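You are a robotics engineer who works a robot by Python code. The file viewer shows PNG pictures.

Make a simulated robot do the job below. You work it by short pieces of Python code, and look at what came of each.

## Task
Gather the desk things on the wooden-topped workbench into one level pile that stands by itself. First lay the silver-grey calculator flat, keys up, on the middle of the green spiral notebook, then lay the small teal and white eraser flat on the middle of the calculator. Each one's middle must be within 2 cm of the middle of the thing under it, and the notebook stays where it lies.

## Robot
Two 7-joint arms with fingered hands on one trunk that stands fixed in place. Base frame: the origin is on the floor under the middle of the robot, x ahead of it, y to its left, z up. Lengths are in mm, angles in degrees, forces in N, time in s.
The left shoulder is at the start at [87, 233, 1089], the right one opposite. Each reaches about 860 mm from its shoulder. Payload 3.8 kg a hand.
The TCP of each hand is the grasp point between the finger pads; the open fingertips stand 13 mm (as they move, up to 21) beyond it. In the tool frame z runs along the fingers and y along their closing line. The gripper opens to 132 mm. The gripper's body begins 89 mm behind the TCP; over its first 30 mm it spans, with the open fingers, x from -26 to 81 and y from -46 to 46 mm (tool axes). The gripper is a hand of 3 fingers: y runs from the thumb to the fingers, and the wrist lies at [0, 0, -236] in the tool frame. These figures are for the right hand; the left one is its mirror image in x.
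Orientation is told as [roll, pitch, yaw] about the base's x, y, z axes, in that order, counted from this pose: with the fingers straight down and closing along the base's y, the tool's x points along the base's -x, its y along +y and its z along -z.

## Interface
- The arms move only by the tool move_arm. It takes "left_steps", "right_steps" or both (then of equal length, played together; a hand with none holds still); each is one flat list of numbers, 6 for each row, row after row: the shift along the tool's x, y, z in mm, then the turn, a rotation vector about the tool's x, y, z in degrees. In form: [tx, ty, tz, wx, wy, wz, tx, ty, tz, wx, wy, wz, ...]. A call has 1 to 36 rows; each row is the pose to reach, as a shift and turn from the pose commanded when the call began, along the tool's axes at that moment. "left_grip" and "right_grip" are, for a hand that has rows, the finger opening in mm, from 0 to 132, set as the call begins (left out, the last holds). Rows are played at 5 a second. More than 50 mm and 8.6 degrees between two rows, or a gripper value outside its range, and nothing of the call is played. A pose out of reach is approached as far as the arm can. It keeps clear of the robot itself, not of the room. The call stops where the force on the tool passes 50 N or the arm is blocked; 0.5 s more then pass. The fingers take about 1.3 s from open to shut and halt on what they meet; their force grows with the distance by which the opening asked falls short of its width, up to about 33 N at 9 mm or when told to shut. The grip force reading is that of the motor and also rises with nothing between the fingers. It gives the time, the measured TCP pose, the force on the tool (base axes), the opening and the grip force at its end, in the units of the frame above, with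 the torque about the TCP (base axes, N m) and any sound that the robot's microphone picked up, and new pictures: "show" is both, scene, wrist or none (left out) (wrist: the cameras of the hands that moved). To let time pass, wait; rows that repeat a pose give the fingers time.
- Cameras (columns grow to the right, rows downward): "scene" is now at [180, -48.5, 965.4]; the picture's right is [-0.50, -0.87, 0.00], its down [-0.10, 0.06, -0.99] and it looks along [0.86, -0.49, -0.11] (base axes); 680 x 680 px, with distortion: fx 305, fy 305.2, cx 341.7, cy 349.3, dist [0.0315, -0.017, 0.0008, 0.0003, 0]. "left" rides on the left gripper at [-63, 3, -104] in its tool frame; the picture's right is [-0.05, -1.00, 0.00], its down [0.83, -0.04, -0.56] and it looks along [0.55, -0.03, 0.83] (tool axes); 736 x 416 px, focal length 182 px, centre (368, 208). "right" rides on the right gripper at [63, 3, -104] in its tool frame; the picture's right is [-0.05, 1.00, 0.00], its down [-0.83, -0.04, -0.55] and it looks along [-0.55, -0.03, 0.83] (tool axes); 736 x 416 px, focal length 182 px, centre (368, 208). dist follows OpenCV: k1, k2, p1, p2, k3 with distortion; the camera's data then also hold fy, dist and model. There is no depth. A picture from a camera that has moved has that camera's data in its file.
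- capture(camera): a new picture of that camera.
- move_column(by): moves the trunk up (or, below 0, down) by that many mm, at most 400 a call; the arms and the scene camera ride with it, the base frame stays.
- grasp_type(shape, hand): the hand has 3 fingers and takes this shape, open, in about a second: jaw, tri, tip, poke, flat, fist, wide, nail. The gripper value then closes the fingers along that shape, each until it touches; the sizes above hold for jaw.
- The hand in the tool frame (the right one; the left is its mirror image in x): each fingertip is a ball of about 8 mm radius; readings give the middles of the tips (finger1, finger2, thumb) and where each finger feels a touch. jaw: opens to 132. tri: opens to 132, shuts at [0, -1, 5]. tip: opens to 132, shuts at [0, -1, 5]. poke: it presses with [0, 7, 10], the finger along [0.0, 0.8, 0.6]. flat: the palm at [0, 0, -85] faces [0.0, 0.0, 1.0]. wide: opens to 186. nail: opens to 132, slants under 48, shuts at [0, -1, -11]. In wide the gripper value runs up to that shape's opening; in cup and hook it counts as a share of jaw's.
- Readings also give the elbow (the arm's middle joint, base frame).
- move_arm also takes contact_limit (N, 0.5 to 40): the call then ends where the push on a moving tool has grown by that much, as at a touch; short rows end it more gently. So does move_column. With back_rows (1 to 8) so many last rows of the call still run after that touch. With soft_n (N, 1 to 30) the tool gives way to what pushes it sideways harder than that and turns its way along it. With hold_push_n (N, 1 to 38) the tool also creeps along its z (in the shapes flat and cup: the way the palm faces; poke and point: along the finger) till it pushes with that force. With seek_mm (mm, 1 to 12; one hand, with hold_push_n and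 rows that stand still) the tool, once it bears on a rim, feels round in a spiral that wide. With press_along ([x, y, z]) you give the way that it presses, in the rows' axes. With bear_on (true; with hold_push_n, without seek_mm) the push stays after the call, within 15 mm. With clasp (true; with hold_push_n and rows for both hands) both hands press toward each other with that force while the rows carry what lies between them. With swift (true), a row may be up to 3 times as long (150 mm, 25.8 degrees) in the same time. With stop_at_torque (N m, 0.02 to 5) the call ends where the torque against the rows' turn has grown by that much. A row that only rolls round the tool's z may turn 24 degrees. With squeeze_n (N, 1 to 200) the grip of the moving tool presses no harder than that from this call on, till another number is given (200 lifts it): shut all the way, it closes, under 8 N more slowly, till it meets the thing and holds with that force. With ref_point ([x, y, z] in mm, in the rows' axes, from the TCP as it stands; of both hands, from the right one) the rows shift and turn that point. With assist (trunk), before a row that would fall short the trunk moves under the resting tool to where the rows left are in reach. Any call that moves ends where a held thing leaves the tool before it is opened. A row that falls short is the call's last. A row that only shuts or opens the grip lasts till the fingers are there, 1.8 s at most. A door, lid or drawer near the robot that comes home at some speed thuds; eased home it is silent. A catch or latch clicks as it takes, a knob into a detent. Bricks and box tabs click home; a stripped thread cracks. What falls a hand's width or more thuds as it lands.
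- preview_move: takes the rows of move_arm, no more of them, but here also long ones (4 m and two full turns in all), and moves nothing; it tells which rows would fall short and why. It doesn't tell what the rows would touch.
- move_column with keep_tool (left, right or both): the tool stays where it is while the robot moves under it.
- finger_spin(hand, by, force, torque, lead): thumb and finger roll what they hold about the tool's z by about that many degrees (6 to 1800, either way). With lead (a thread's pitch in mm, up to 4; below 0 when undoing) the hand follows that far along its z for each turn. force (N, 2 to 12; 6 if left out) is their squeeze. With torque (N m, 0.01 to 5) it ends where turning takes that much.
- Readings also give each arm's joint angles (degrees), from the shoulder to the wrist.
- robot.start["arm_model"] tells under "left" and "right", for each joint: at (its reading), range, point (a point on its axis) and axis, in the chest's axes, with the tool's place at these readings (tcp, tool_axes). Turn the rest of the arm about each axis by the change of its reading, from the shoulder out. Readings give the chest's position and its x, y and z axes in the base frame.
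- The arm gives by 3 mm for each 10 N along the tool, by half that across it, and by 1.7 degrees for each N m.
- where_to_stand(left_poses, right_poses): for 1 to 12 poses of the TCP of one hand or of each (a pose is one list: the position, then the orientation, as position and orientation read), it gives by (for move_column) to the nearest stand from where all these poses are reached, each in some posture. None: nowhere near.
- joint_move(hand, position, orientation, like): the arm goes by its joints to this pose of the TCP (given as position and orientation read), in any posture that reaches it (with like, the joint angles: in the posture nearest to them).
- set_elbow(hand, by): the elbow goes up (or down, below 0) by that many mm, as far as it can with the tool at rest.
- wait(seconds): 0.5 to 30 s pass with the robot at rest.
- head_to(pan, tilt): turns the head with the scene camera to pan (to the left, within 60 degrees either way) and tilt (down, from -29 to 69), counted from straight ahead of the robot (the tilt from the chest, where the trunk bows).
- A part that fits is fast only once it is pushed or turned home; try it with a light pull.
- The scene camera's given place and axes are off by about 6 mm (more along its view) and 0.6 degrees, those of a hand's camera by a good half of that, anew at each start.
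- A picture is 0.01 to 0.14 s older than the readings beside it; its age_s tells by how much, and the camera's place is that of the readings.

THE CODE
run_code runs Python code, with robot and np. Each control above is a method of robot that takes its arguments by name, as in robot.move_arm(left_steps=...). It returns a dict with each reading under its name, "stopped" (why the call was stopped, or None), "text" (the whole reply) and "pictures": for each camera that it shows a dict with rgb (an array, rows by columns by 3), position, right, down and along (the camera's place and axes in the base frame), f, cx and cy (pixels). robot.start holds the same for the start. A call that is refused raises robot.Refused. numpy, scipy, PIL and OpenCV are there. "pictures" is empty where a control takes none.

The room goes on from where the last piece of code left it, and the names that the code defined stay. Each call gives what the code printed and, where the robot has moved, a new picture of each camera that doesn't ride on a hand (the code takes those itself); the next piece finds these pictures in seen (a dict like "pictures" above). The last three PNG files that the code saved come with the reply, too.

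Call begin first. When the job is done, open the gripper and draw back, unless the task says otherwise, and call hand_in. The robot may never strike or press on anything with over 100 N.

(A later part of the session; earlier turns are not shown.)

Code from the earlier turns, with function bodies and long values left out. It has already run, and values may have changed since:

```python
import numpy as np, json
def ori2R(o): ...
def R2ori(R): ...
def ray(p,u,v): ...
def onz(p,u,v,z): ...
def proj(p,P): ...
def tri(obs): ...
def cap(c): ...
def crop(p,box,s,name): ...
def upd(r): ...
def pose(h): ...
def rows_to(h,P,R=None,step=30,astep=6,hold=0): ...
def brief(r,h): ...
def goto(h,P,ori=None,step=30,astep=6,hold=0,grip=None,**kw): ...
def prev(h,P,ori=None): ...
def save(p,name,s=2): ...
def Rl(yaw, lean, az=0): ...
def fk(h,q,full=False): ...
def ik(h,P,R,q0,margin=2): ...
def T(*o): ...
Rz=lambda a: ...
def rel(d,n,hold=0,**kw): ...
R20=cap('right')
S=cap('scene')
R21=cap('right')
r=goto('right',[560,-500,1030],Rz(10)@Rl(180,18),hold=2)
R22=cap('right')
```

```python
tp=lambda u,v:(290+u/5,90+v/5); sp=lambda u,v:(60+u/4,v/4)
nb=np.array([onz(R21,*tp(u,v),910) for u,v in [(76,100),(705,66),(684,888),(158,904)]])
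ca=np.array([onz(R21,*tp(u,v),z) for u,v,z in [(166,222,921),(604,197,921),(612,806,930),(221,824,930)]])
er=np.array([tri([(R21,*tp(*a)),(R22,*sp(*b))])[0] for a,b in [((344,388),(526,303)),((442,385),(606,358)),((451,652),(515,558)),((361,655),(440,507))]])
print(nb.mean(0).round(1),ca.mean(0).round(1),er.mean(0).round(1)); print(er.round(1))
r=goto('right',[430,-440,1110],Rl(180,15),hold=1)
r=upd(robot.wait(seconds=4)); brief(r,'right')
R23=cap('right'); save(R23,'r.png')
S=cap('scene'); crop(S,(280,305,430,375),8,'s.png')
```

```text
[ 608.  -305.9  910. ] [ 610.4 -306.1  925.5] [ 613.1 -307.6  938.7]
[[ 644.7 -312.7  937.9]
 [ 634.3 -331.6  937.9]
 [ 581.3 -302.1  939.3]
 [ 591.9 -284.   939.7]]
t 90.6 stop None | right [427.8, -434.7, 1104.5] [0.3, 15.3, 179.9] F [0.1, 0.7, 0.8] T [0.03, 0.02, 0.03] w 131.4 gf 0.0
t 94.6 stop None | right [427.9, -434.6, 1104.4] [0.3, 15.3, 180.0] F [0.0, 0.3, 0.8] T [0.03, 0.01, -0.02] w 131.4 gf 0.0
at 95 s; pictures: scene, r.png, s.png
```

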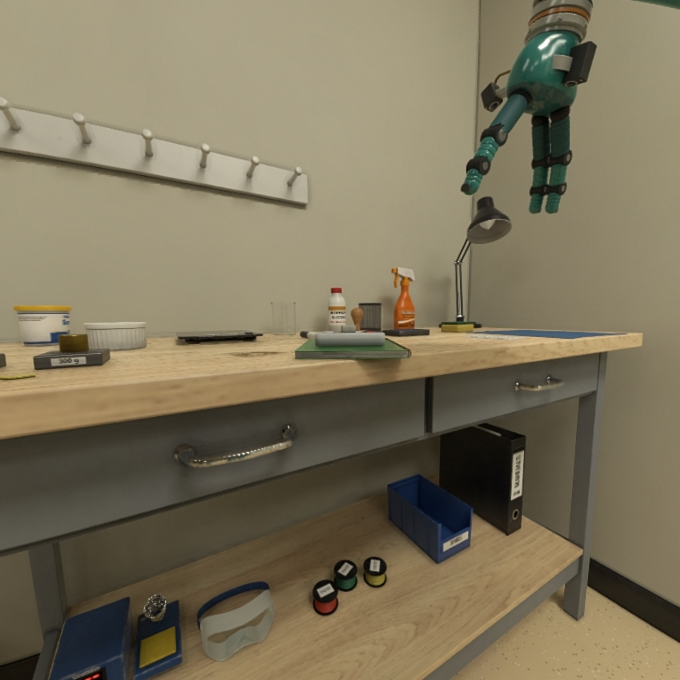

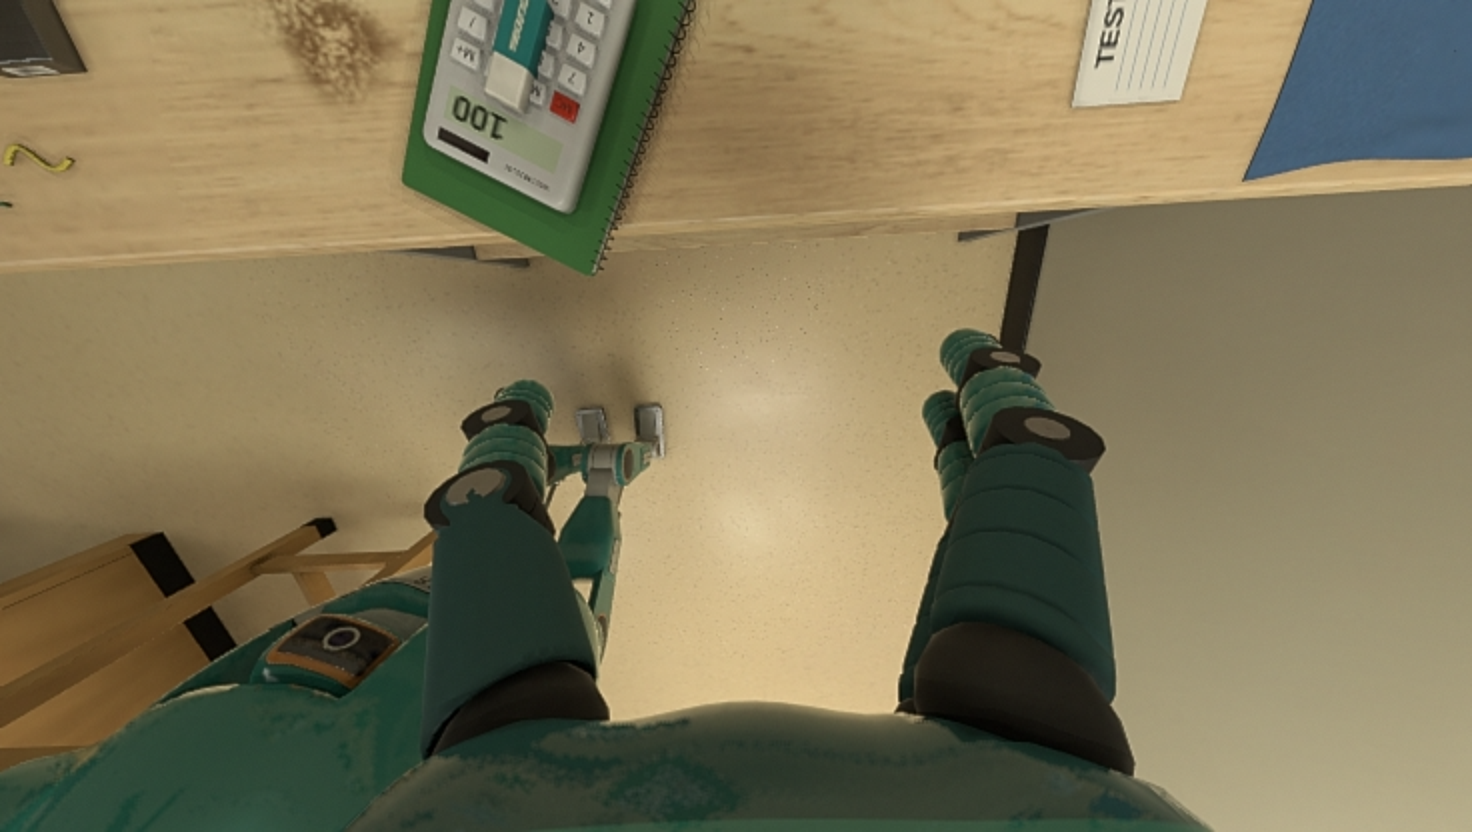

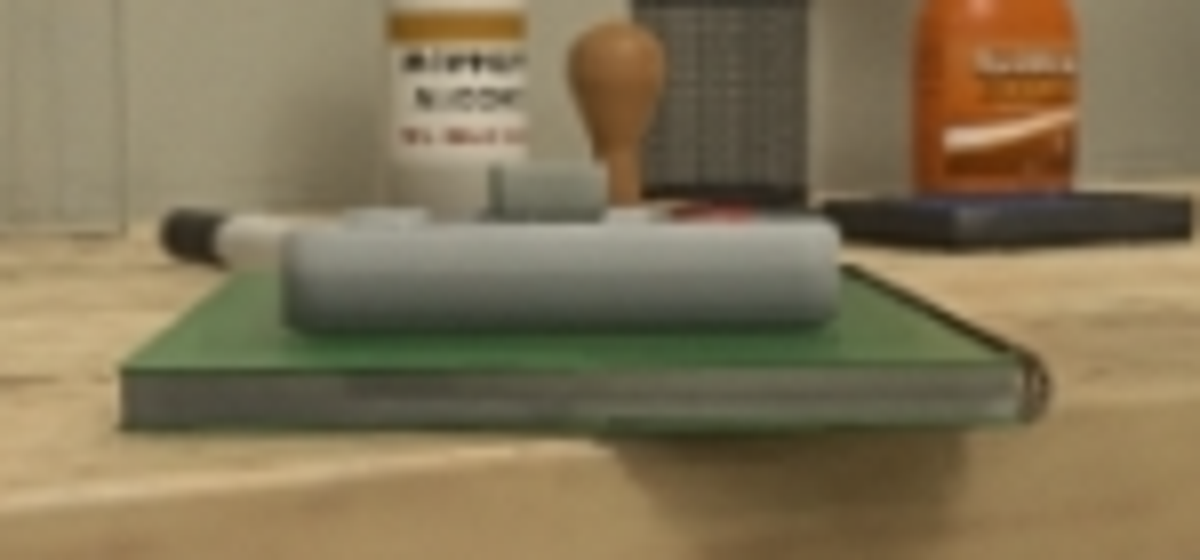

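Request:
hand_in()

```text
Handed in.
```

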